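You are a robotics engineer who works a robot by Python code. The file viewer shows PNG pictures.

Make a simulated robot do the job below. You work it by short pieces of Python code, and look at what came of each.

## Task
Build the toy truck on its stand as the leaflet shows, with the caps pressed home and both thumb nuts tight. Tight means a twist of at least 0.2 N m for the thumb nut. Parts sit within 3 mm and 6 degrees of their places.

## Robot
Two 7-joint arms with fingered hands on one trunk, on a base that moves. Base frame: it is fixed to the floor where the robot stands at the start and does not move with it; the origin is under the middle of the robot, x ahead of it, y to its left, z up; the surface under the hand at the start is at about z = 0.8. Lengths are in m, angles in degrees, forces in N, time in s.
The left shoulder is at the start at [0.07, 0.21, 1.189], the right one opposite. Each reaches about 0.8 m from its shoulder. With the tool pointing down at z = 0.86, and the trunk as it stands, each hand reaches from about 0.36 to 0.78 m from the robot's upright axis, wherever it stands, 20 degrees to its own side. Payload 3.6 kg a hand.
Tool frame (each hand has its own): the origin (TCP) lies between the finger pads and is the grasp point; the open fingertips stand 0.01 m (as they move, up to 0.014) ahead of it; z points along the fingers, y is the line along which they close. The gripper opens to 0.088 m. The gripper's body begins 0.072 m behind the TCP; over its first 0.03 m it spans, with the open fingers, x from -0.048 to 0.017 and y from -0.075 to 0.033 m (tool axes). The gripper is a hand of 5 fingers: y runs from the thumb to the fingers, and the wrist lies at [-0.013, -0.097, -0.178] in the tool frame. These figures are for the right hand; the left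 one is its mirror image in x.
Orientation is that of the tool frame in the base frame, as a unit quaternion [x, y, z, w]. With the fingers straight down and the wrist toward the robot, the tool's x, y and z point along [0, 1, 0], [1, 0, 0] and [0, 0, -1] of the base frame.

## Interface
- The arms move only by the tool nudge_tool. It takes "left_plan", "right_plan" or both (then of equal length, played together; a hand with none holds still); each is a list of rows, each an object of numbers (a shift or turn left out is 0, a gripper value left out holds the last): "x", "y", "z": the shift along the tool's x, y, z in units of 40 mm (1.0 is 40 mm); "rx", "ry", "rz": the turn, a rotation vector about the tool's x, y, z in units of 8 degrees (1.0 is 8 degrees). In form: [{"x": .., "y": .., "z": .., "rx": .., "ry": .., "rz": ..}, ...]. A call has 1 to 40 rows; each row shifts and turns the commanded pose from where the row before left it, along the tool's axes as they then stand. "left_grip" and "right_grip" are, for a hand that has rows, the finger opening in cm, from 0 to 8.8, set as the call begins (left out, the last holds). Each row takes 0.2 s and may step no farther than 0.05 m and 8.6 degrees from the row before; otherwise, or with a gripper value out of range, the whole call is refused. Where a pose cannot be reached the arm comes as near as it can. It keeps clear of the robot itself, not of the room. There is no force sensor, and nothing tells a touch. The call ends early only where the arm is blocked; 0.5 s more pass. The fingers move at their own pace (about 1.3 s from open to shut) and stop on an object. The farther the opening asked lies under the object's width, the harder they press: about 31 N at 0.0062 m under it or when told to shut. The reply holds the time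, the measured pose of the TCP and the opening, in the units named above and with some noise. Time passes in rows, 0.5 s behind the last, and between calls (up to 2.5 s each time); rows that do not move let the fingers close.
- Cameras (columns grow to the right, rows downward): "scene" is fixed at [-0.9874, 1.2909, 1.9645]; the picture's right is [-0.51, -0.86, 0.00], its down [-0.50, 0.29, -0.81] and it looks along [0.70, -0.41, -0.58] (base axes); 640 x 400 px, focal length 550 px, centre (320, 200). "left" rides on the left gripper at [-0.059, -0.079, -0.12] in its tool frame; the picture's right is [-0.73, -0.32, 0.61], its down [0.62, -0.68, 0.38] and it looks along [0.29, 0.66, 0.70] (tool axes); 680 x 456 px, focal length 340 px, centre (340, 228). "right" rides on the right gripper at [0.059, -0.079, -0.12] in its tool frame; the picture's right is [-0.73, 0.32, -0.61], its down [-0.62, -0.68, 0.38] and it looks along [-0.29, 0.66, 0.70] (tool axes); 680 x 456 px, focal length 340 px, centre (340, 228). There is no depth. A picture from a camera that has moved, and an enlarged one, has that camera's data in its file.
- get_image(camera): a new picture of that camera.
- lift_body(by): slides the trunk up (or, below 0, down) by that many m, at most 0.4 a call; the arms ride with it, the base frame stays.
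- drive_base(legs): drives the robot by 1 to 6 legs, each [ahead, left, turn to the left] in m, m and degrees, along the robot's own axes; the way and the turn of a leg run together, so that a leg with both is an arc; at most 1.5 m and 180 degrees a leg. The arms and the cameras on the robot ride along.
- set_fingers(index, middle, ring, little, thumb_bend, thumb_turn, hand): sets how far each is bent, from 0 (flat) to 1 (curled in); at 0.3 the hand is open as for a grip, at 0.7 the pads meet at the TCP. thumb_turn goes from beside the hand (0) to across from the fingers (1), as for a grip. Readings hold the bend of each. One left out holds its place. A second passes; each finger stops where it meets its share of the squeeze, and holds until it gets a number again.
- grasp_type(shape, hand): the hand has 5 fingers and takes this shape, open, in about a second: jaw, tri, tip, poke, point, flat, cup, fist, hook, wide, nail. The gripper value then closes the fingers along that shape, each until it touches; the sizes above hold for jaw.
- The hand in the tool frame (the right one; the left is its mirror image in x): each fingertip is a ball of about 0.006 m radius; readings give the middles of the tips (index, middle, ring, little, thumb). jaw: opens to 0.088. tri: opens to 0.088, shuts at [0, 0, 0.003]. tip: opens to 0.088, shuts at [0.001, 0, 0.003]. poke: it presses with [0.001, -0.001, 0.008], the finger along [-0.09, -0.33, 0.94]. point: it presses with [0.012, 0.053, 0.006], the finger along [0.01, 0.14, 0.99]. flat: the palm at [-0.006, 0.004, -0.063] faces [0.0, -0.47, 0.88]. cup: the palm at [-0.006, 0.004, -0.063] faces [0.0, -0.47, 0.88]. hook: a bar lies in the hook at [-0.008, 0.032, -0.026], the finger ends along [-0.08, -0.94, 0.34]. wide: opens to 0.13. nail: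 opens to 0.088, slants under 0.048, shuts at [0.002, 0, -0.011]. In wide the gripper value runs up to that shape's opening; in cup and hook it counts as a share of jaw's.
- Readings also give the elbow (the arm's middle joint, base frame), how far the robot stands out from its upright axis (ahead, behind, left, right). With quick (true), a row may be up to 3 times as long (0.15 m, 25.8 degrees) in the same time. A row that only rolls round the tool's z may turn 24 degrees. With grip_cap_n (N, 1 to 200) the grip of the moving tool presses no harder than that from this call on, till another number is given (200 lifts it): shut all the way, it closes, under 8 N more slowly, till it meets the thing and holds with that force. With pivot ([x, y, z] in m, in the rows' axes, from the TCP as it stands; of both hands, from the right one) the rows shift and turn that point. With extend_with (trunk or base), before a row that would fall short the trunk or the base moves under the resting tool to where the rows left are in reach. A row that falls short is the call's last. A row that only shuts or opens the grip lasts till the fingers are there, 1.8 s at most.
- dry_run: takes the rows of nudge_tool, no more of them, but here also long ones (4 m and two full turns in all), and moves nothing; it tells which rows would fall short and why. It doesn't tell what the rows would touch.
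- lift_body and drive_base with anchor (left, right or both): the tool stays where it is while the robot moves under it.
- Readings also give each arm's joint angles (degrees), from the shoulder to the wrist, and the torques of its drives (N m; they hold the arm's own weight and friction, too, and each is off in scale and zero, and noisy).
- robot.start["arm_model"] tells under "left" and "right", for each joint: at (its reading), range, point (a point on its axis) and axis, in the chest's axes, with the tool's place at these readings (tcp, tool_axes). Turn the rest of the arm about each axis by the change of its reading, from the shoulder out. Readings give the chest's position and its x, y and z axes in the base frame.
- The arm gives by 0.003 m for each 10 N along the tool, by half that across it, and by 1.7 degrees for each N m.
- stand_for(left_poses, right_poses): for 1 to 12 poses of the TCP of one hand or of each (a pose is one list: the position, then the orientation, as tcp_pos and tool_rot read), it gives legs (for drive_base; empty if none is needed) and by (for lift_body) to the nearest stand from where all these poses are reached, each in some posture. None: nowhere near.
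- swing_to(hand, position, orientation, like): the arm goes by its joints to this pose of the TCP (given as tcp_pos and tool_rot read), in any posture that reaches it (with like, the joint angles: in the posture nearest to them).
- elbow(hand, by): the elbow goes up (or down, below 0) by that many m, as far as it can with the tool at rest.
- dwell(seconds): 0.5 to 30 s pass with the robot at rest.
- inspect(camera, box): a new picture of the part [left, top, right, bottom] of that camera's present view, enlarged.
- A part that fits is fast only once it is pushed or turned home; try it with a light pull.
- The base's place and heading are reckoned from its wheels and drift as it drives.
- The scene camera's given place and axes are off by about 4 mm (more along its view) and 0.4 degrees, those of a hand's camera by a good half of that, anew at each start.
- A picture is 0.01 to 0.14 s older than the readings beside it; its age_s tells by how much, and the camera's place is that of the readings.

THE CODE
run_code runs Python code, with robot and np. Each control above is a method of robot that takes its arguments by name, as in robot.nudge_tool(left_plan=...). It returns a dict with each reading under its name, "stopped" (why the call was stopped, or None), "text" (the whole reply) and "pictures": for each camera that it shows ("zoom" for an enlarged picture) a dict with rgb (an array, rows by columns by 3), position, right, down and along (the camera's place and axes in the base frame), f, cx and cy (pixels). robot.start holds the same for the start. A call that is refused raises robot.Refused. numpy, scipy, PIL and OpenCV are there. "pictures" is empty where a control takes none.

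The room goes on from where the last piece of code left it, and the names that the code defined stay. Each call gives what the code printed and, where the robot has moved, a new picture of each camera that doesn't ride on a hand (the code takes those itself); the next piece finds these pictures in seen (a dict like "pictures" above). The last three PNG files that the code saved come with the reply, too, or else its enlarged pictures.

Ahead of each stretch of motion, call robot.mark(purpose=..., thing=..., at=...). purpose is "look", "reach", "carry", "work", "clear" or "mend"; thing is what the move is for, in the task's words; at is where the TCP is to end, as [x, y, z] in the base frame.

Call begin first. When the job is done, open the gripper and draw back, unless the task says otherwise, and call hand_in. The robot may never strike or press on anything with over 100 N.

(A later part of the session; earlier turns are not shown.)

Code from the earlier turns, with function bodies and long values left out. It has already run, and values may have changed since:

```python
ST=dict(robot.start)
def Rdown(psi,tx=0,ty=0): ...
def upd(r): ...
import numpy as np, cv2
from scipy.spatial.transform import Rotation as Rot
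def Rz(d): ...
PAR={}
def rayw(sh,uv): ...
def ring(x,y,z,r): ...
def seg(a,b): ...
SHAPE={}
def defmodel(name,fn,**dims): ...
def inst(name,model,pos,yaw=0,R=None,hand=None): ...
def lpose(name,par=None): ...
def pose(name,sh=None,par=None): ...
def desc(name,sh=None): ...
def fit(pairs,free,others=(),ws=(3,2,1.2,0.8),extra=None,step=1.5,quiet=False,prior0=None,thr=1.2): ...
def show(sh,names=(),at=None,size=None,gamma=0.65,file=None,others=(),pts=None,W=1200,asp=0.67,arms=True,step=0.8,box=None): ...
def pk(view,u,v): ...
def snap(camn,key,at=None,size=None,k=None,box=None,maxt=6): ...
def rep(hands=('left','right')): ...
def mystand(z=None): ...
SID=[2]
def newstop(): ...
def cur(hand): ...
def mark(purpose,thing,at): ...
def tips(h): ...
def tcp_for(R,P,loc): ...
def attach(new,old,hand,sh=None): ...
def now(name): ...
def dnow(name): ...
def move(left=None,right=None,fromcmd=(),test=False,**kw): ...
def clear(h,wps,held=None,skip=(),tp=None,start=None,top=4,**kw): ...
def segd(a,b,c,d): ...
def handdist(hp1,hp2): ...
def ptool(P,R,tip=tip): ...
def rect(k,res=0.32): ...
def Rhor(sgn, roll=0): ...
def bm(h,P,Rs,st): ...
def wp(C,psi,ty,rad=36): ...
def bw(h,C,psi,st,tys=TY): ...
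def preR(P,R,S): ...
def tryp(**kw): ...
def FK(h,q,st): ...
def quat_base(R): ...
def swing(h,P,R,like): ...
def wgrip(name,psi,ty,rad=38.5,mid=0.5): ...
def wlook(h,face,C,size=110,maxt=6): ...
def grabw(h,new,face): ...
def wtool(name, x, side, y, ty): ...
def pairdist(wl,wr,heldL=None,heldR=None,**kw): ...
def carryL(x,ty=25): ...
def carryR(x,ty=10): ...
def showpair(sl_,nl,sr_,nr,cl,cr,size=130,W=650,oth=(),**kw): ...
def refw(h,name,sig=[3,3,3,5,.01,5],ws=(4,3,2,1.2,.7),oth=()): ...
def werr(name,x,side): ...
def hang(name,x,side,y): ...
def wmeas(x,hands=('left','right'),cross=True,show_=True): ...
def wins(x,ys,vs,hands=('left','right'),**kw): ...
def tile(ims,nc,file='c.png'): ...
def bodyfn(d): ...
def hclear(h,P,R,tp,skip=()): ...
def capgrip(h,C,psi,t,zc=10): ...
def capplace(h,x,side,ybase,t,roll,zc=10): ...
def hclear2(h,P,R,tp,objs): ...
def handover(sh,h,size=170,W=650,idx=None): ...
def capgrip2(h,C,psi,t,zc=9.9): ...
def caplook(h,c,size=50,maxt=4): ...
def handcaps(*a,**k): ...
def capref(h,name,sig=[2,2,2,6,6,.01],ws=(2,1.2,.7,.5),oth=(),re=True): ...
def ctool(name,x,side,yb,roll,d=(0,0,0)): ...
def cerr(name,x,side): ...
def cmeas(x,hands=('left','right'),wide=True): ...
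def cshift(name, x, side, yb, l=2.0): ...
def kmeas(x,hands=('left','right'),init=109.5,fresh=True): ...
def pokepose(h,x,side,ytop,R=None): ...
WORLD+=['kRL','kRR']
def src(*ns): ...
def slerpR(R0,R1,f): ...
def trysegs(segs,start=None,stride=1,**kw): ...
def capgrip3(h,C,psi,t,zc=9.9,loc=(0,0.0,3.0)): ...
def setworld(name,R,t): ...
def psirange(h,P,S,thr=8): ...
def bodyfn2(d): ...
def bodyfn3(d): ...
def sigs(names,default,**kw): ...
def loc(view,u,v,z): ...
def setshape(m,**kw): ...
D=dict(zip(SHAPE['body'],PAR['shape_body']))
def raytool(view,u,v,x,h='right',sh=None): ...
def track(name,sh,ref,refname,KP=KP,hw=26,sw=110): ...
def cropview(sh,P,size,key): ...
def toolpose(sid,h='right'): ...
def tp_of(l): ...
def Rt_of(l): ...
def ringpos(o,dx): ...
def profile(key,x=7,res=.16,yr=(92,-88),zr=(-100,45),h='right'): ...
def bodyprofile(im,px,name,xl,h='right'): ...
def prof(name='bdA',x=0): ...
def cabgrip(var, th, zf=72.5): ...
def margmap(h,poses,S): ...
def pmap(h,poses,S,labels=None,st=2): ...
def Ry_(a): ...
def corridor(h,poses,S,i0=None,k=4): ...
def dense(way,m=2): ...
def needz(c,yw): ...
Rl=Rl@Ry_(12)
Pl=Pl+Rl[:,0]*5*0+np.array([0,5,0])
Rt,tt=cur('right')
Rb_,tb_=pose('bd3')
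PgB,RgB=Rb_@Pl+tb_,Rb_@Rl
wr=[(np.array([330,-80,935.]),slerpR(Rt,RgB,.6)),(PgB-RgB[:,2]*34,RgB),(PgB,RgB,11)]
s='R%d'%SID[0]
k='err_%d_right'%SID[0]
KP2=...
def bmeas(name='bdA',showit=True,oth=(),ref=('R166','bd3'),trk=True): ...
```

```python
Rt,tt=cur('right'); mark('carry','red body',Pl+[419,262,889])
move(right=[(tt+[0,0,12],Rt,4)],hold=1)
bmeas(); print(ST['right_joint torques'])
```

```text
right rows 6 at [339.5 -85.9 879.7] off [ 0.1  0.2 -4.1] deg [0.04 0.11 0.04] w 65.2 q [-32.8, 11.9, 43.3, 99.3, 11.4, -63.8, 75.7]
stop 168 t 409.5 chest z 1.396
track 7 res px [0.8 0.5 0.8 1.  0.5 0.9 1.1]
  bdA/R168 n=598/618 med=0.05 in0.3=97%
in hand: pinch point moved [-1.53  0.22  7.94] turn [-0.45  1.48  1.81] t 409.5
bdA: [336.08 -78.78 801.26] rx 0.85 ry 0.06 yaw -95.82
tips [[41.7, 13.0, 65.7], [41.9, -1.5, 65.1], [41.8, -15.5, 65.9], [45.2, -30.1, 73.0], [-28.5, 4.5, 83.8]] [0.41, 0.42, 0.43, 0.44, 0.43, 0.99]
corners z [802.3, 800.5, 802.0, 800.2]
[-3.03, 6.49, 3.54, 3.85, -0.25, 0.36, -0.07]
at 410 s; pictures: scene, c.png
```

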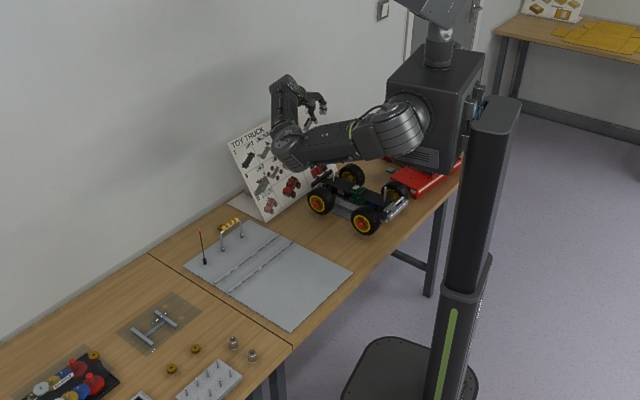

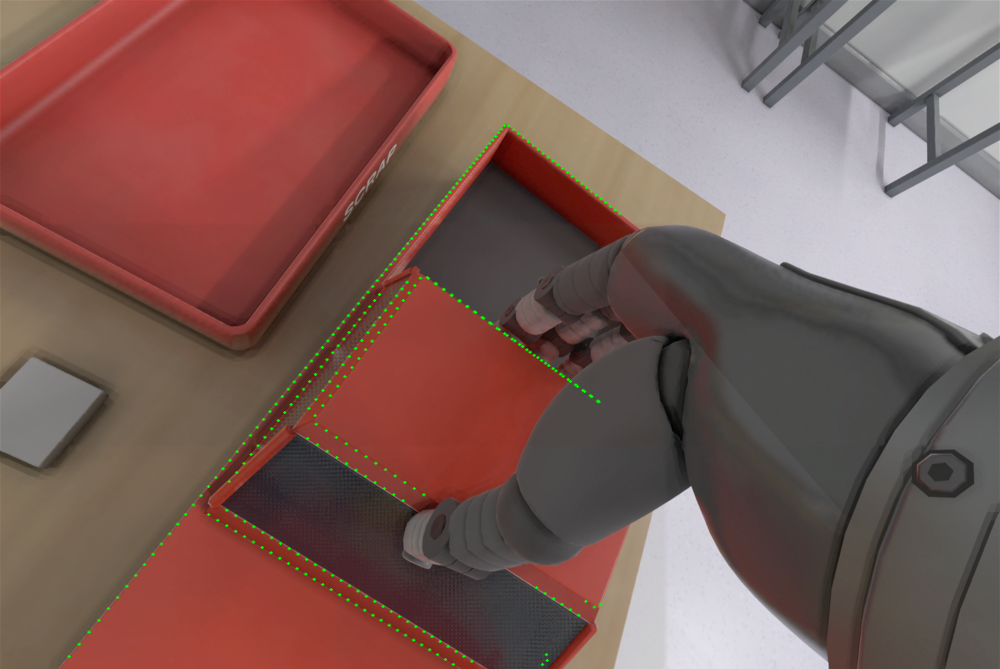

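```python
R_,t_=now('bdA'); yawb=Rot.from_matrix(R_).as_euler('xyz',degrees=True)[2]; inst('bd4','body',[t_[0]-.5,t_[1],800.5],R=Rz(yawb)); Rb_,tb_=pose('bd4'); inst('bo','bobs',tb_,R=Rb_)
TPW=np.array([[4.9,70,-12.6],[-8.8,70.2,-11.4],[-23,71,-14],[-38.7,65.5,-32],[0,-71,-11.5]])
def sidegrip(Rb_,tb_,th=7.5,gap=1.5,zf=75.5,xl=4.0):
    yawb=Rot.from_matrix(Rb_).as_euler('xyz',degrees=True)[2]; R=Rdown(yawb+90,th,0); return tcp_for(R,Rb_@np.array([xl,51.3+5+gap,zf])+tb_,TPW[:3].mean(0)),R
PgB,RgB=sidegrip(Rb_,tb_); Rt,tt=cur('right')
wr=[(tt-Rt[:,2]*32,Rt,16),(PgB+[6,-2,45],slerpR(Rt,RgB,.55)),(PgB+[0,0,30],RgB)]
WORLD.append('bo'); clear('right',wr,tp=TPW/1000); WORLD.remove('bo'); print(tryp(right=wr,wmax=8.2),PgB.round(1))
wy=[((336,-79,852),-95),((375,-55,890),-75),((415,20,928),-45),((425,165,956),-12),((419,262,956),0)]
Pl2,Rl2=Rb_.T@(PgB-tb_),Rb_.T@RgB; wc=[(Rz(yw)@Pl2+c,Rz(yw)@Rl2) for c,yw in wy]; wd=[(Pl2+[419,262,889],Rl2)]
trysegs([{'right':wr},{'right':[(PgB,RgB)]},{'right':wc},{'right':wd}],stride=2); pmap('right',[(tt,Rt)]+[w[:2] for w in wr]+[(PgB,RgB)]+wc+wd,mystand(),st=1)
```

```text
clear: hand-bo 14.9 @48/48 [-9.0, 70.0, -11.0]; hand-table 66.9 @1/48 [-23.0, 71.0, -14.0]; hand-tray 77.2 @48/48 [-9.0, 70.0, -11.0]
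OK n=15  [322.5 -72.5 872.6]
[16, 1, 17, 2] 19 every row is in reach
0                      ...0123457776555444444444455556667654432211110..0...........
1                      ..01233566655443333222222333344556543210........0...........
2                      ..011110000....00001123345667876543210......................
3                      ..0...................0123567876543210...........0..........
4                      ...00..............0122345789876654321100.....020...........
5                      .00....................01234577643210............0..........
6                      220.........................0234654310...................011
7                      .................................1245421..........31........
8                      ..0100...............................02467640...............
9                      ......0...............................0245555554............
10                     ......0.............................02356888888840..........
at 410 s; pictures: scene
```

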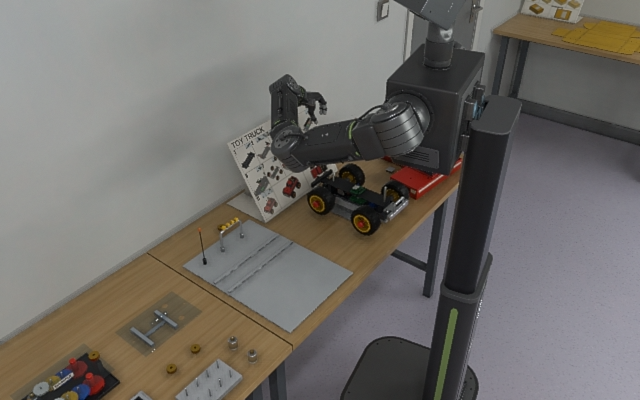

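```python
mark('mend','red body',PgB)
move(right=wr,rg=130,pre=2,wmax=8.2)
upd(robot.set_fingers(hand='right',thumb_bend=0.34,thumb_turn=1.0)); newstop(); rep(('right',)); tips('right'); print(ST['right_fingertips'])
s='R%d'%SID[0]; snap('right',s,box=[0,60,440,456],maxt=9)
fit([('bd4',s)],{'pose_bd4':[3,3,1,.1,.1,3]},ws=(4,3,2,1.2,.7,.5),others=['bd4']); print(desc('bd4'))
def prof(name='bdA',x=0):
    k='err_%d_left'%SID[0]; sl='L%d'%SID[0]; snap('left',sl,at=cur('right')[1]+[5,0,15],size=210,maxt=6); PAR[k][:]=PAR['err_158_left']
    fit([(name,sl)],{k:[.3,.3,.3,1,1,1]},ws=(3,2,1.2,.7),others=[name]); im,px=profile(sl,x=x,res=.2,zr=(-100,60)); bodyprofile(im,px,name,0); return im
tile([prof('bd4',x=5),show(s,['bd4'],W=800,step=3,file=False)],2)
```

```text
right rows 17 at [323.1 -74.1 904.5] off [ 0.6 -1.6  1.8] deg [ 0.3  -0.28 -0.16] w 130.0 q [-57.1, 31.7, 35.5, 98.3, 62.5, -34.5, -15.9]
stop 169 t 414.6 chest z 1.3955
right [322.9 -74.1 904.5] psi -6.0 z [-0.1253  0.0194 -0.9919] w 103.5 q [-57.1, 31.7, 35.5, 98.3, 62.6, -34.5, -15.8]
t 415.5 chest z 1.3955
right tips tool [[5.2, 69.4, -12.2], [-10.0, 71.0, -10.8], [-22.9, 70.9, -14.3], [1.5, -47.8, 2.5]] bend [0.13, 0.15, 0.12, 0.0, 0.32, 0.98]
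[[0.0052, 0.0694, -0.0122], [-0.01, 0.071, -0.0108], [-0.0229, 0.0709, -0.0143], [-0.0381, 0.064, -0.0304], [0.0015, -0.0478, 0.0025]]
  bd4/R170 n=653/720 med=0.02 in0.3=97%
bd4: [335.58 -78.49 800.43]  rx -0.01 ry 0.03 yaw -95.66
  bd4/L170 n=814/824 med=0.09 in0.3=84%
at 416 s; pictures: scene, c.png
```

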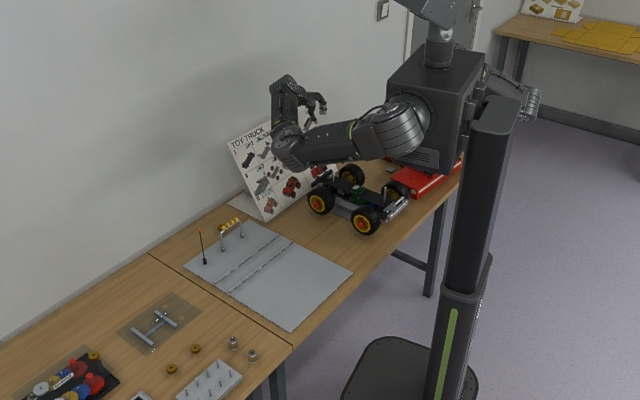

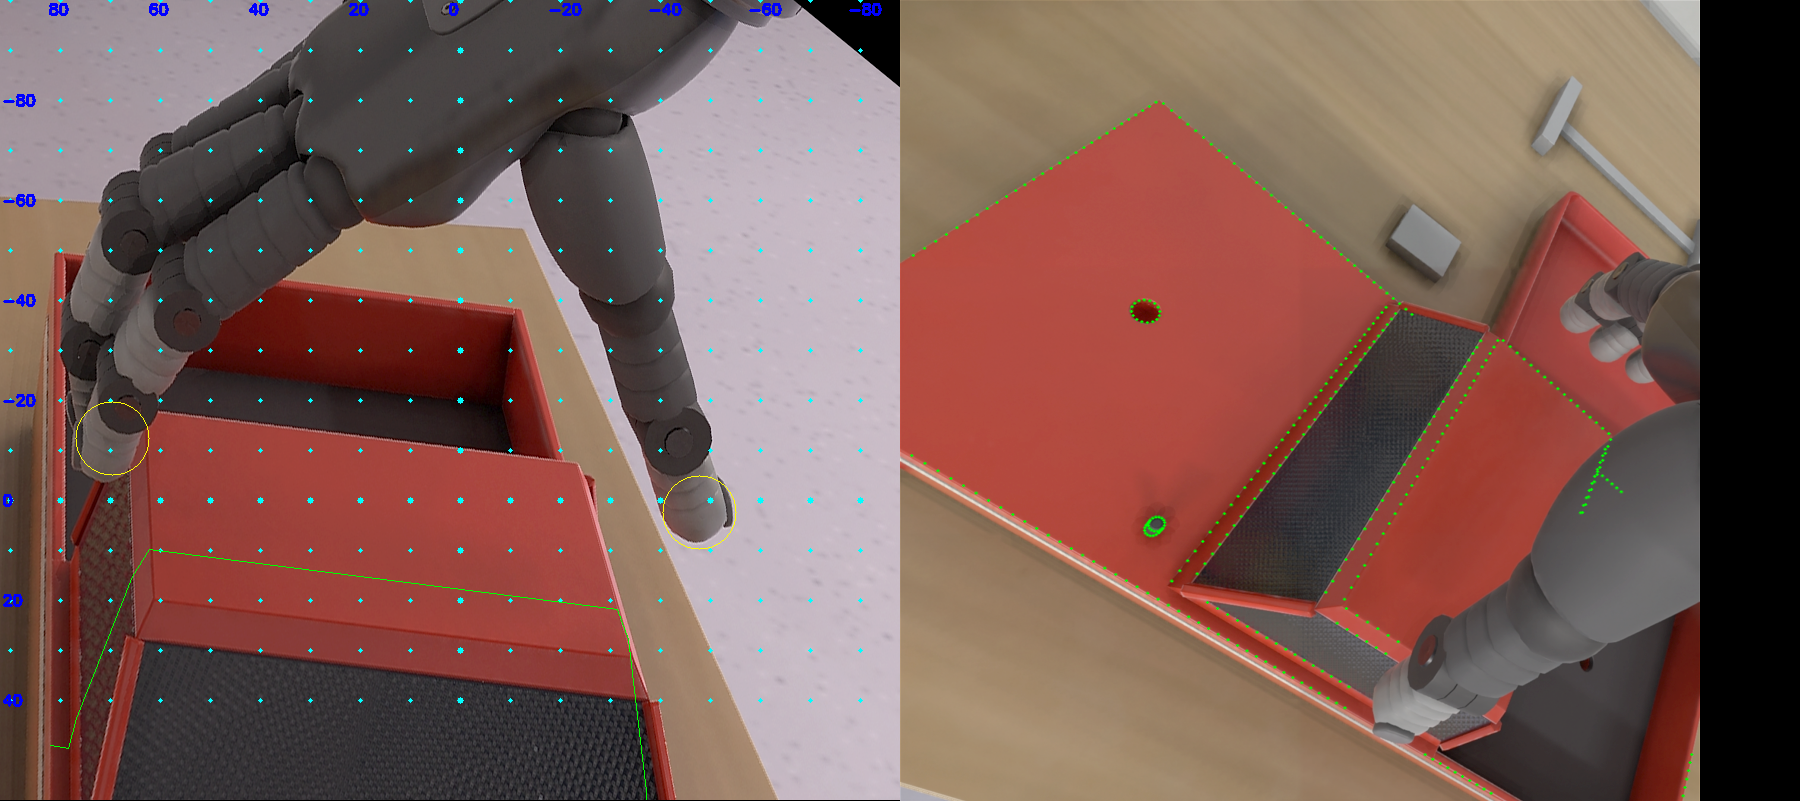

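```python
Rb_,tb_=pose('bd4'); TPW=np.array(ST['right_fingertips'])*1000; PgB,RgB=sidegrip(Rb_,tb_,th=7.0,gap=1.8,zf=75.3,xl=5.0); print(PgB.round(1),((TPW@RgB.T+PgB-tb_)@Rb_).round(1).tolist())
move(right=[(PgB+[0,0,16],RgB,8),(PgB,RgB,6)],cap=20)
s='R%d'%SID[0]; snap('right',s,box=[0,60,440,456],maxt=12); inst('bd5','body',tb_,R=Rb_)
fit([('bd5',s)],{'pose_bd5':[3,3,2,.3,.3,3]},ws=(3,2,1.2,.7,.5),others=['bd5']); print(desc('bd5')); R_,t_=pose('bd5'); print(((tips('right')-t_)@R_).round(1).tolist())
tile([prof('bd5',x=5),show(s,['bd5'],W=800,step=3,file=False)],2)
```

```text
[322.8 -73.  872. ] [[-9.4, 57.0, 75.2], [5.8, 58.5, 73.6], [18.7, 58.8, 77.1], [33.9, 53.9, 93.9], [-5.7, -61.1, 74.9]]
right rows 7 at [322.  -71.1 872.1] off [-0.8  1.9  0.1] deg [0.07 0.07 0.22] w 102.6 q [-50.2, 28.3, 33.4, 91.9, 62.4, -34.4, -23.5]
stop 171 t 417.5 chest z 1.3977
  bd5/R171 n=582/606 med=0.03 in0.3=99%
bd5: [335.56 -78.7  800.85]  rx -0.07 ry 0.01 yaw -95.48
right tips tool [[5.2, 69.4, -12.2], [-10.0, 71.0, -10.8], [-22.9, 70.9, -14.3], [-0.6, -47.0, 2.2]] bend [0.13, 0.15, 0.12, 0.0, 0.2, 1.0]
[[-11.5, 56.0, 74.9], [3.7, 57.5, 73.3], [16.6, 57.8, 76.8], [31.9, 54.1, 94.8], [-5.7, -61.2, 74.8]]
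  bd5/L171 n=712/761 med=0.09 in0.3=75%
at 418 s; pictures: scene, c.png
```

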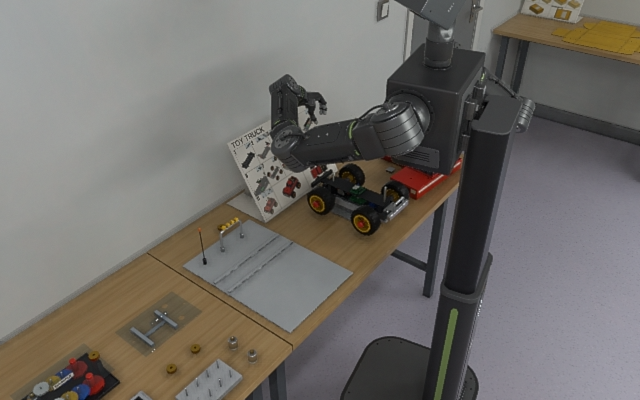

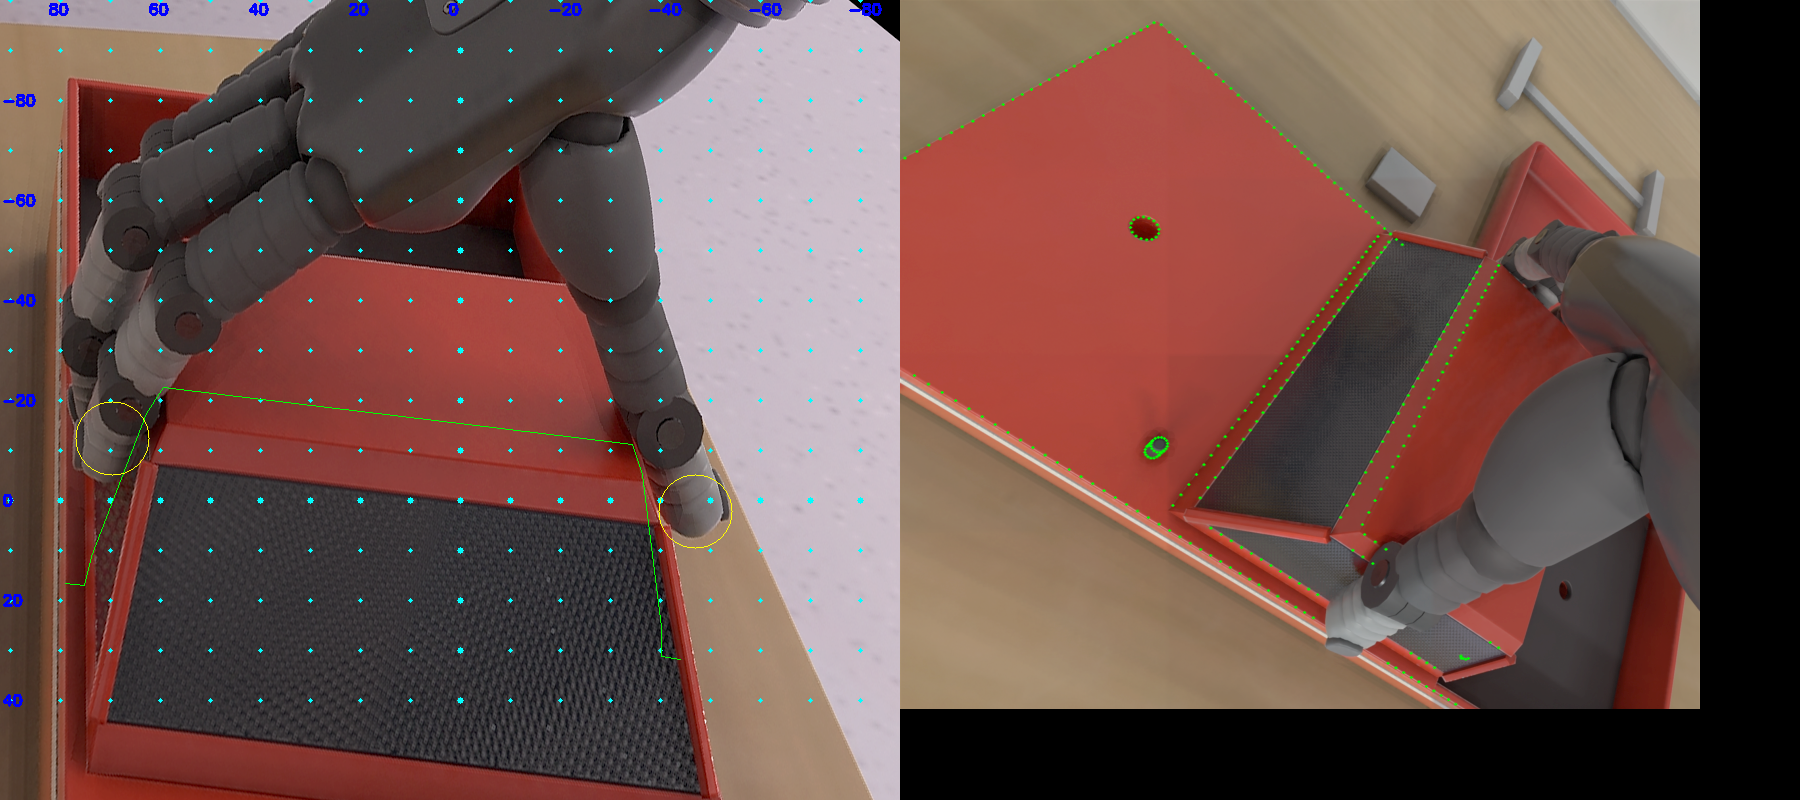

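```python
upd(robot.set_fingers(hand='right',thumb_bend=0.47,thumb_turn=1.0)); newstop(); rep(('right',))
attach('bdA','bd5','right','R171')
def bmeas(name='bdA',showit=True,oth=(),ref=('R171','bd5'),trk=True):
    s='R%d'%SID[0]; snap('right',s,box=[0,40,440,456],maxt=12); R0,t0=lpose(name); R0=R0.copy(); t0=t0.copy()
    if trk: track(name,s,*ref)
    fit([(name,s)],{'pose_'+name:[3,3,3,3,3,3]},ws=(1.5,1.0,.7,.5),others=[name]+list(oth)); R1,t1=lpose(name); c=np.array([0,0,75.])
    print('in hand: pinch point moved',(R1@c+t1-R0@c-t0).round(2),'turn',np.degrees(Rot.from_matrix(R1@R0.T).as_rotvec()).round(2),'t',ST['t']); print(dnow(name))
    R_,t_=now(name); Rt,tt=cur('right'); print('tips',((np.array(ST['right_fingertips'])*1000@Rt.T+tt-t_)@R_).round(1)[[0,1,2,4]].tolist(),ST['right_bend'])
    print('corners z',[round(float((R_@np.array(c)+t_)[2]),1) for c in ([-150,62,0],[-150,-62,0],[150,62,0],[150,-62,0])])
    if showit: tile([show(s,[name],W=900,step=3,file=False)],1)
    return s
s=bmeas(showit=False); tips('right'); print(ST['right_joint torques']); tile([prof('bdA',x=5),show(s,['bdA'],W=800,step=3,file=False)],2)
```

```text
right [322.2 -71.3 871.9] psi -5.4 z [-0.122   0.0127 -0.9924] w 107.5 q [-50.3, 28.3, 33.4, 91.9, 62.4, -34.3, -23.6]
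t 418.5 chest z 1.3977
track 8 res px [1.  0.6 0.4 0.5 0.3 0.4 0.3 0.4]
  bdA/R172 n=577/599 med=0.03 in0.3=99%
in hand: pinch point moved [-0.35  0.61 -0.07] turn [ 0.01 -0.02 -0.19] t 418.5
bdA: [336.14 -79.09 800.84] rx -0.07 ry 0.02 yaw -95.28
tips [[-10.6, 56.1, 75.9], [3.7, 57.1, 73.2], [16.6, 57.4, 76.6], [-6.2, -65.2, 76.4]] [0.13, 0.15, 0.12, 0.0, 0.29, 0.98]
corners z [800.8, 801.0, 800.7, 800.9]
right tips tool [[4.3, 69.6, -13.4], [-10.0, 71.0, -10.8], [-22.9, 70.9, -14.3], [-0.5, -50.8, 0.8]] bend [0.13, 0.15, 0.12, 0.0, 0.29, 0.98]
[-4.6, 6.59, 4.26, 1.53, 0.13, 0.4, -0.07]
  bdA/L172 n=753/775 med=0.09 in0.3=79%
at 419 s; pictures: scene, c.png
```

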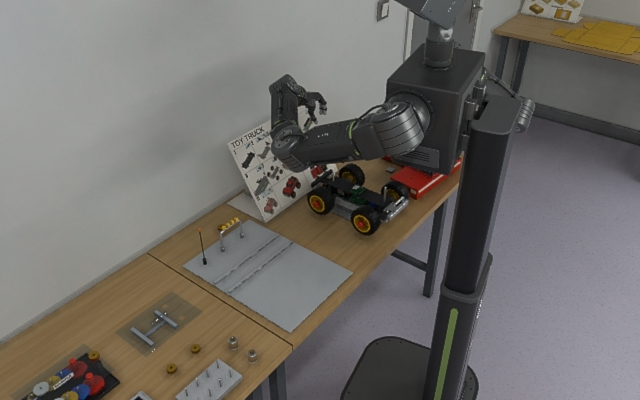

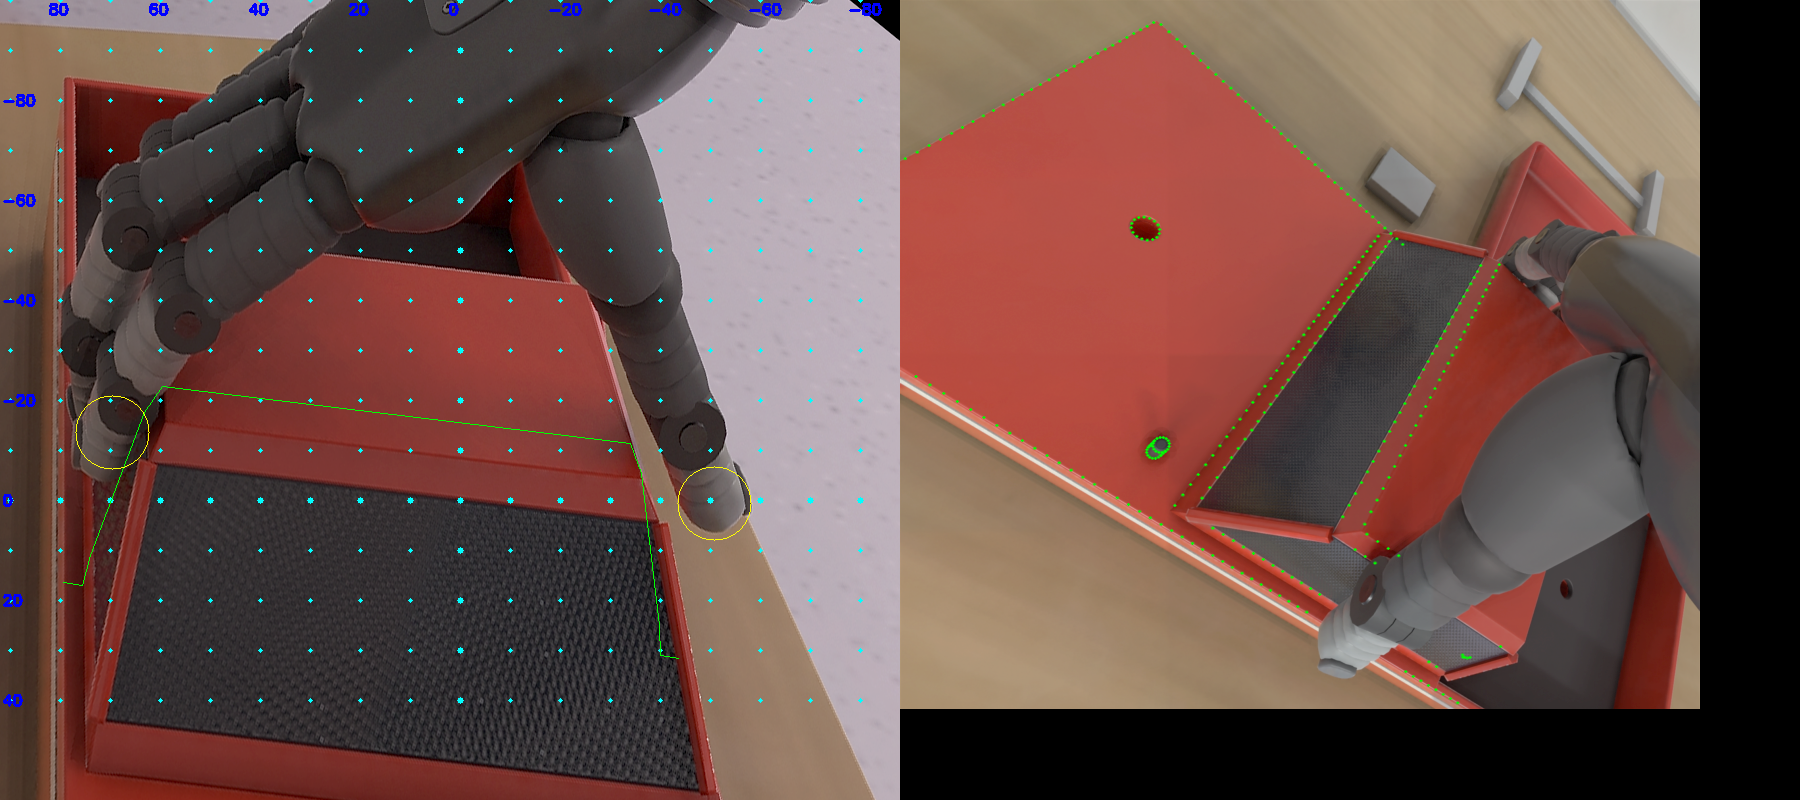

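```python
r=robot.set_fingers(hand='right',thumb_bend=0.47); upd(r); newstop(); rep(('right',)); print('\n'.join(l for l in r['text'].split('\n') if not l.startswith(('left','chest','right_j'))))
s=bmeas(showit=False); tips('right'); print(ST['right_joint torques']); tile([prof('bdA',x=5),show(s,['bdA'],W=800,step=3,file=False)],2)
```

```text
right [322.1 -71.2 872. ] psi -5.4 z [-0.1219  0.0126 -0.9925] w 105.2 q [-50.3, 28.3, 33.4, 91.9, 62.4, -34.3, -23.6]
t 419.7 chest z 1.3977
t: 419.7
right_tcp_pos: [0.324, 0.0529, 0.8722]
right_tool_rot: [0.602, 0.796, -0.05, -0.038]
right_grip_width: 0.1052
right_shape: fingers
right_bend: [0.13, 0.15, 0.12, 0.0, 0.18, 1.0]
right_fingertips: [[0.0052, 0.0712, -0.0129], [-0.01, 0.071, -0.0108], [-0.0229, 0.0709, -0.0143], [-0.0382, 0.065, -0.0318], [-0.0007, -0.0485, 0.0014]]
right_elbow: [0.0035, 0.0351, 1.2109]
trunk travel left (down, up): [-0.933, 0.007]
robot x, y, heading: [-0.0992, 0.414, 33.1]
stands out: [0.564, 0.267, 0.269, 0.597]
track 8 res px [0.4 0.2 0.3 0.1 0.2 0.1 0.1 0.3]
  bdA/R173 n=579/605 med=0.03 in0.3=99%
in hand: pinch point moved [-0.12  0.33  0.02] turn [ 0.01 -0.01 -0.08] t 419.7
bdA: [336.37 -79.22 800.84] rx -0.07 ry 0.01 yaw -95.19
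tips [[-11.6, 57.3, 75.3], [3.6, 56.8, 73.2], [16.5, 57.0, 76.7], [-6.2, -63.3, 75.6]] [0.13, 0.15, 0.12, 0.0, 0.18, 1.0]
corners z [800.8, 800.9, 800.7, 800.9]
right tips tool [[5.2, 71.2, -12.9], [-10.0, 71.0, -10.8], [-22.9, 70.9, -14.3], [-0.7, -48.5, 1.4]] bend [0.13, 0.15, 0.12, 0.0, 0.18, 1.0]
[-4.52, 6.28, 4.28, 1.39, 0.12, 0.36, -0.05]
  bdA/L173 n=747/774 med=0.09 in0.3=75%
at 420 s; pictures: scene, c.png
```

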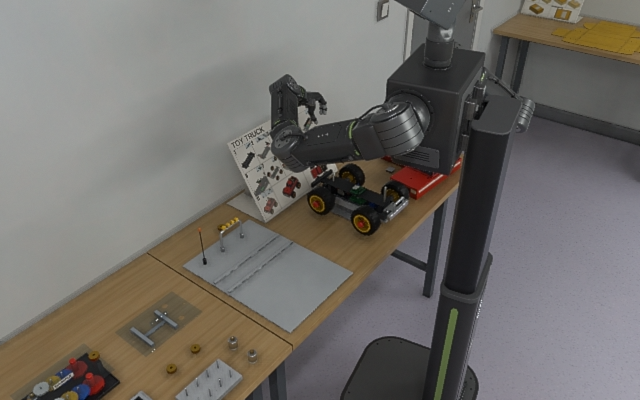

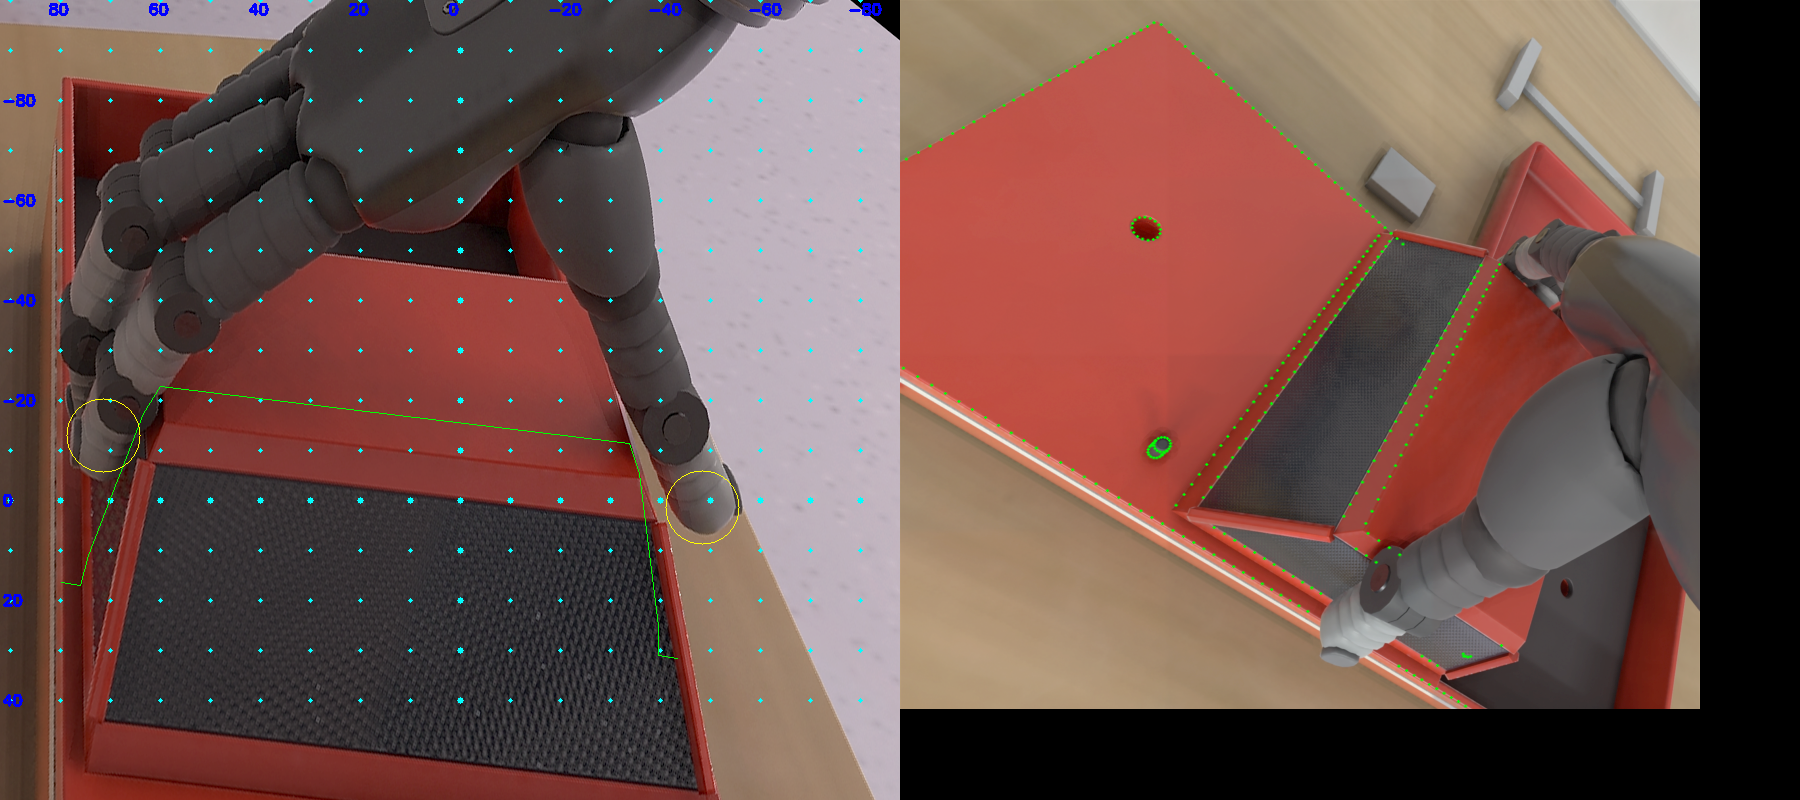

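```python
R_,t_=now('bdA'); yawb=Rot.from_matrix(R_).as_euler('xyz',degrees=True)[2]; inst('bd6','body',[t_[0],t_[1],800.5],R=Rz(yawb)); Rb_,tb_=pose('bd6'); print(desc('bd6'))
def bedgrip(th=0,ty=0,z=29.5,x=94.7):
    R=Rdown(0,th,ty); return tcp_for(R,[x,0,z],(0,0,2.3)),R
c0=tuple(tb_)
ways={'a':[(c0,yawb),((c0[0],c0[1],850),yawb),((365,-50,890),-78),((400,30,928),-48),((420,165,960),-14),((419,262,960),0),((419,262,889),0)],
      'b':[(c0,yawb),((c0[0],c0[1],850),yawb),((370,-40,890),-65),((410,30,928),-30),((420,165,960),-5),((419,262,960),0),((419,262,889),0)]}
for th,ty in ((0,0),(0,10),(0,-10),(5,0),(-5,0)):
    P_,R_l=bedgrip(th,ty); print(th,ty,[[int(corridor('right',[(Rz(yw)@P_+c,Rz(yw)@R_l) for c,yw in dense(w,3)],mystand(z))[0]) for w in ways.values()] for z in (1.31,1.35,1.397)])
Pl,Rl=bedgrip(); Rt,tt=cur('right'); PgB,RgB=Rb_@Pl+tb_,Rb_@Rl
wr=[(tt+[0,0,32],Rt,14),(np.array([325,-135,915.]),slerpR(Rt,RgB,.55)),(PgB+[0,0,62],RgB)]
pmap('right',[(tt,Rt)]+[w[:2] for w in wr]+[(Rz(yw)@Pl+c,Rz(yw)@Rl) for c,yw in ways['b']],mystand(),st=1)
trysegs([{'right':wr},{'right':[(PgB,RgB)]},{'right':[(Rz(yw)@Pl+c,Rz(yw)@Rl) for c,yw in ways['b'][1:]]}],stride=2)
b=show('R166',['bd3'],at=pose('bd3')[0]@[95,20,30]+pose('bd3')[1],size=150,W=750,file=False,step=3); a=show('R97_',['bd'],at=pose('bd')[0]@[55,20,35]+pose('bd')[1],size=120,W=750,file=False,step=3); tile([a,b],2)
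```

```text
bd6: [336.37 -79.22 800.5 ]  rx 0.00 ry 0.00 yaw -95.19
0 0 [[7, 7], [12, 12], [17, 17]]
0 10 [[10, 10], [14, 14], [21, 21]]
0 -10 [[0, 2], [5, 7], [9, 9]]
5 0 [[7, 8], [12, 13], [18, 20]]
-5 0 [[5, 7], [10, 12], [14, 14]]
0                      ...0...............0123456789876654322100.....110...........
1                      ..0..................00124567876543210...........0..........
2                      ..0123455555444444555566677889876543210..........0..........
3                      ..0123456899988888876655544444444445555443334654............
4                      ....123567999999889999998887777777788889999976431...........
5                      ...0234568999888888877665555444445555665555677532...........
6                      ..012346788877666666766666666666677777654433337.............
7                      ..012345665443333333333334445556677889988776788.............
8                      ......110..............01111222333445566777777750...........
9                      ..........................1222222222222233344455541.........
10                     .........................023566666666666666666777631........
[16, 2, 22] 20 every row is in reach
at 420 s; pictures: scene, c.png
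```

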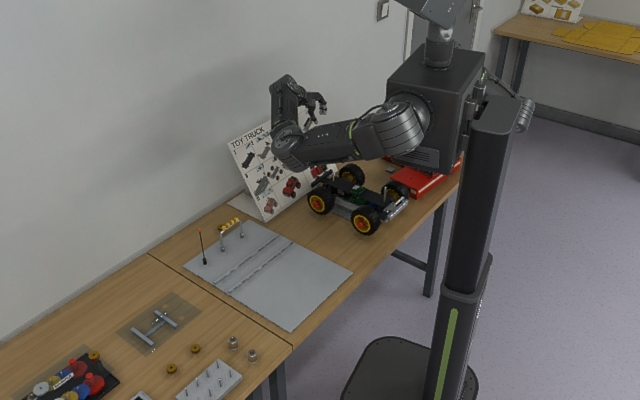

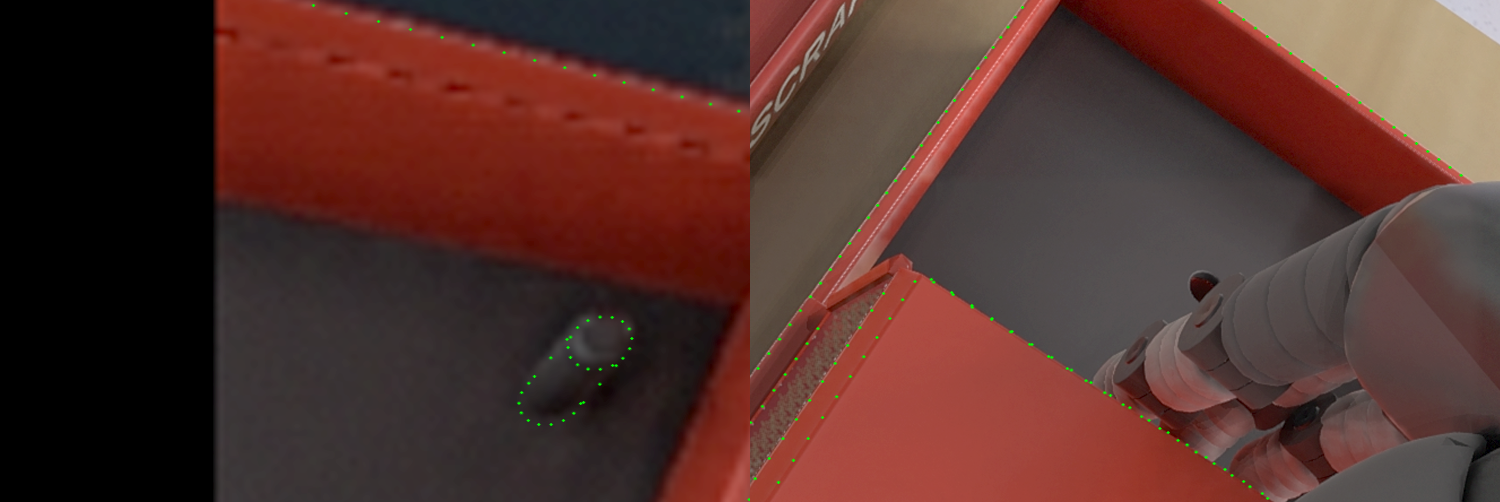

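```python
def locp(view,name,u,v,ax,val,sh=None):
    sh_,uv=pk(view,u,v); t0,d=rayw(sh_,uv); R,t=pose(name,sh_); t0=R.T@(t0-t); d=R.T@d; return (t0+d*(val-t0[ax])/d[ax]).round(2)
for u,v in ((220,205),(480,252),(735,302)): print('cab wall foot',locp('R97_','bd',u,v,2,20.5))
for u,v in ((315,2),(460,107),(610,215)): print('tailgate foot',locp('R166','bd3',u,v,2,20.5))
print('side wall foot',locp('R166','bd3',130,255,2,20.5),locp('R166','bd3',312,5,2,20.5))
ims=[]
for sh,n_ in (('R152b','bd'),('R171','bd5'),('R166','bd3')):
    R_,t_=pose(n_,sh); ims.append(show(sh,[],at=R_@[105,0,20.5]+t_,size=24,W=450,asp=1,file=False,arms=False,pts=[R_@[105+3.6*np.cos(a),3.6*np.sin(a),20.5]+t_ for a in np.arange(0,6.28,.785)]))
tile(ims,3)
```

```text
cab wall foot [44.5   6.22 20.5 ]
cab wall foot [43.69 31.12 20.5 ]
cab wall foot [43.27 58.29 20.5 ]
tailgate foot [149.12  58.27  20.5 ]
tailgate foot [148.24  18.53  20.5 ]
tailgate foot [147.45 -24.2   20.5 ]
side wall foot [69.47 59.2  20.5 ] [147.88  58.42  20.5 ]
at 420 s; pictures: c.png
```

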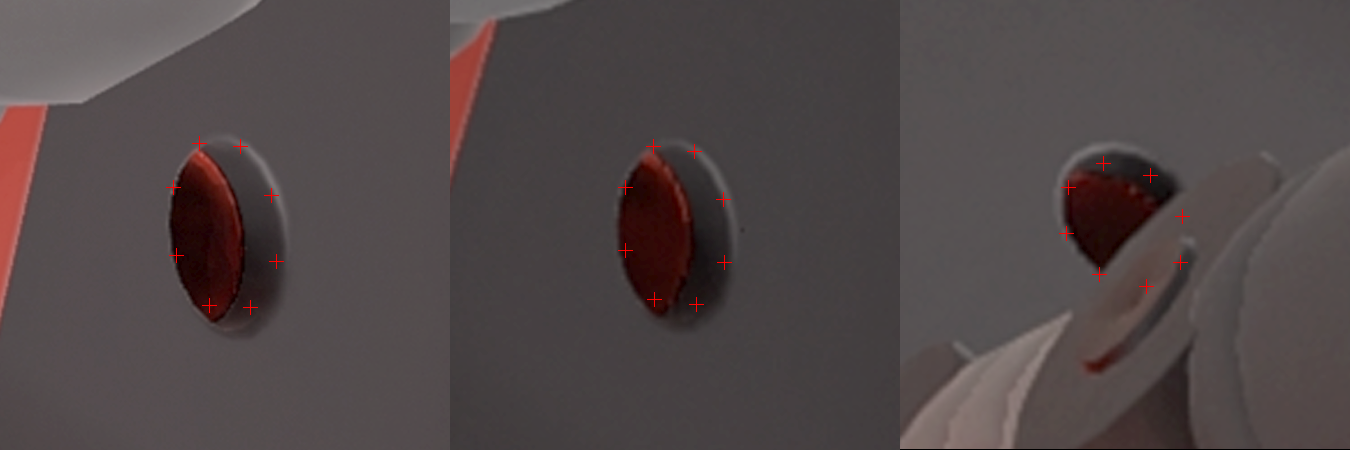

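```python
setshape('body',zb=20.7,xc=43,w=2.5)
Pl,Rl=bedgrip(0.5,0,z=28.6,x=95.3); PgB,RgB=Rb_@Pl+tb_,Rb_@Rl
wr=[(tt+[0,0,32],Rt,14),(np.array([326,-135,912.]),slerpR(Rt,RgB,.55)),(PgB+[0,0,72],RgB)]
inst('bo','bobs',tb_,R=Rb_); WORLD.append('bo'); clear('right',wr,start=(Rt,tt+[0,0,10])); print(hclear('right',wr[-1][0],RgB,np.array([[6.7,47,3],[-6,50,2.4],[-20.9,-6,-46],[-30,-7.6,-52],[1,-51,1.3]])/1000),hclear('right',PgB,RgB,np.array([[6.7,39,3],[-6,39,2.4],[-20.9,-6,-46],[-30,-7.6,-52],[1,-39,1.3]])/1000)); WORLD.remove('bo')
mark('mend','red body',PgB)
move(right=wr,wmax=8.2)
upd(robot.grasp_type(shape='tri',hand='right')); newstop(); tips('right')
s='R%d'%SID[0]; snap('right',s,box=[60,60,680,456],maxt=12)
fit([('bd6',s)],{'pose_bd6':[3,3,1,.1,.1,3]},ws=(3,2,1.2,.7,.5),others=['bd6']); print(desc('bd6'))
show(s,['bd6'],W=1200,step=3,file='c'); None
```

```text
clear: hand-bo 2.6 @1/48 [-10.0, 69.0, -15.0]; hand-tray 60.1 @1/48 [-10.0, 71.0, -11.0]; hand-table 79.3 @1/48 [-10.0, 71.0, -11.0]
(12.4, 'bo') (0.1, 'bo')
right rows 15 at [ 328.  -173.3  905.4] off [0.2 0.9 2. ] deg [-0.03 -0.09  0.09] w 104.6 q [-16.7, 10.9, 57.1, 91.2, -10.0, -69.0, 57.2]
stop 174 t 423.1 chest z 1.3969
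right tips tool [[6.5, 50.1, 1.6], [-7.3, 51.3, 1.6], [-20.1, -5.9, -41.1], [0.9, -49.5, 0.7]] bend [0.31, 0.29, 0.91, 0.91, 0.35, 0.98]
  bd6/R175 n=398/450 med=0.05 in0.3=92%
bd6: [336.07 -79.4  800.17]  rx 0.00 ry -0.02 yaw -95.19
at 424 s; pictures: scene, c.png
```

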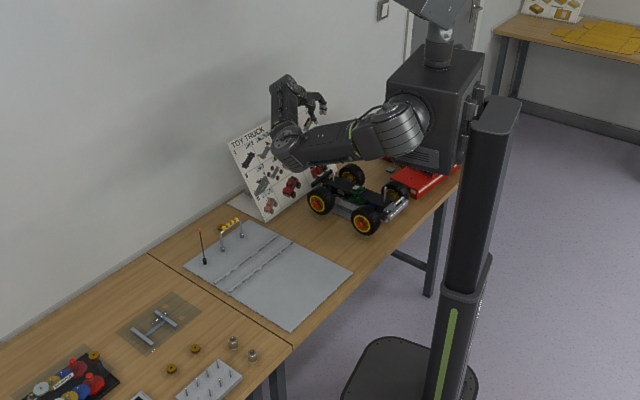

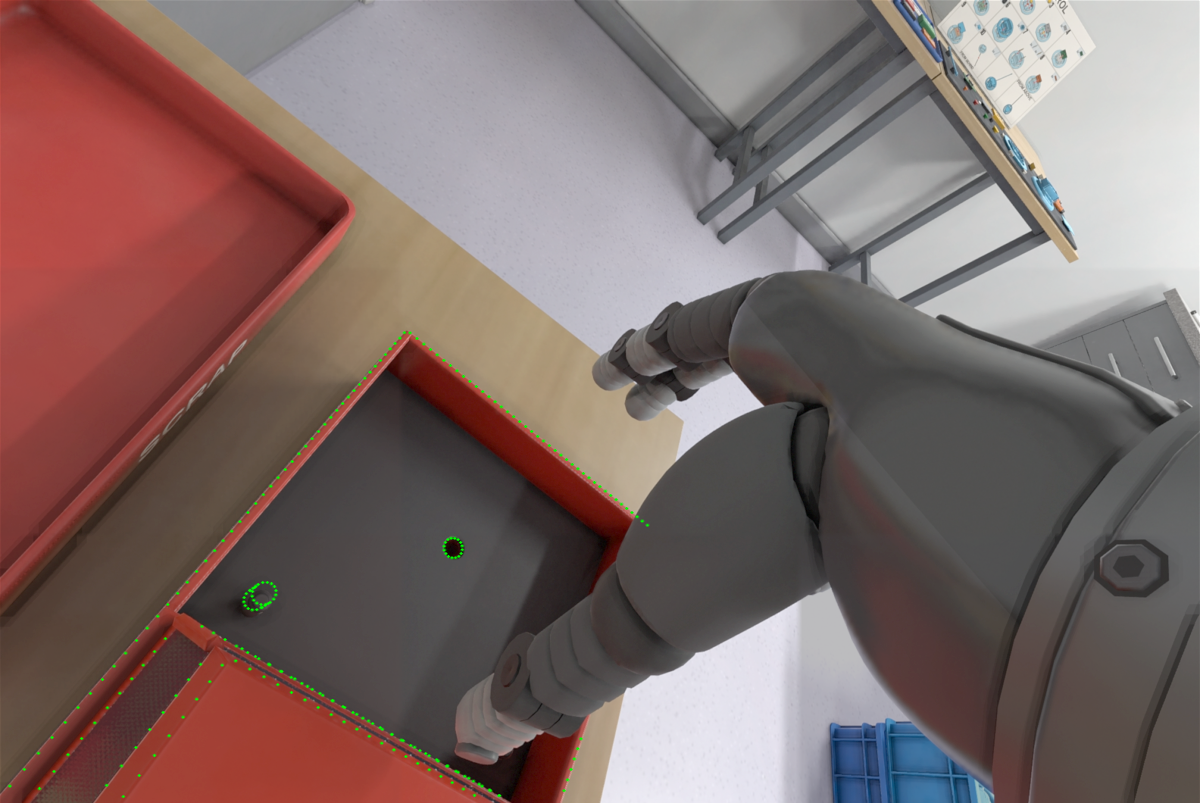

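```python
print(hclear2('right',PgB,RgB,np.array([[6.7,39,3],[-6,39,2.4],[-20.9,-6,-46],[-30,-7.6,-52],[1,-39,1.3]])/1000,['bo']))
BD=dict(zip(SHAPE['body'],[float(x) for x in PAR['shape_body']])); BD.update(hr2=4.1,wy=2.6,pr=2.6)
def bodyfn4(d):
    o=[p for p in bodyfn3(d) if not (p[0]=='ring' and p[1][0]>100)]; S=lambda a,b: seg(np.array(a,float),np.array(b,float))
    o+=[ring(105,0,d.zb,d.hr2),S([d.xr-d.w-.01,-d.y+4,d.zb+.01],[d.xr-d.w-.01,d.y-4,d.zb+.01])]+[S([d.xc+2,s*(d.y-d.wy),d.zb+.01],[d.xr-4,s*(d.y-d.wy),d.zb+.01]) for s in(-1,1)]
    return o
defmodel('body',bodyfn4,**BD); names=SHAPE['body']
snap('right','R175z',at=pose('bd6')[0]@[80,25,25]+pose('bd6')[1],size=80,maxt=6)
free={'pose_bd6':[1,1,1,.1,.1,1],'shape_body':sigs(names,.001,zb=1,w=1,wy=1,hr2=.5,px=2,py=2,pz=2,pr=.5,x2=.5,bx1=.5)}
fit([('bd6','R175'),('bd6','R175z'),('bd3','R166'),('bd5','R171')],free,ws=(2,1.2,.7,.5),others=[]); D=dict(zip(names,PAR['shape_body'])); print({k:round(float(D[k]),2) for k in('zb','w','wy','hr2','px','py','pz','pr','x2','bx1')},desc('bd6'))
show('R175z',['bd6'],W=1100,step=1.5,file='c'); None
```

```text
[(0.1, [-6, 44, -17], [318, -217, 848])]
  bd6/R175 n=588/619 med=0.05 in0.3=93%
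  bd6/R175z n=199/227 med=0.04 in0.3=97%
  bd3/R166 n=656/698 med=0.06 in0.3=95%
  bd5/R171 n=584/601 med=0.03 in0.3=99%
{'zb': 21.31, 'w': 2.99, 'wy': 2.9, 'hr2': 3.73, 'px': 57.82, 'py': 43.3, 'pz': 31.75, 'pr': 2.87, 'x2': 34.24, 'bx1': 36.67} bd6: [336.18 -79.3  800.4 ]  rx 0.04 ry 0.03 yaw -95.21
at 424 s; pictures: c.png
```

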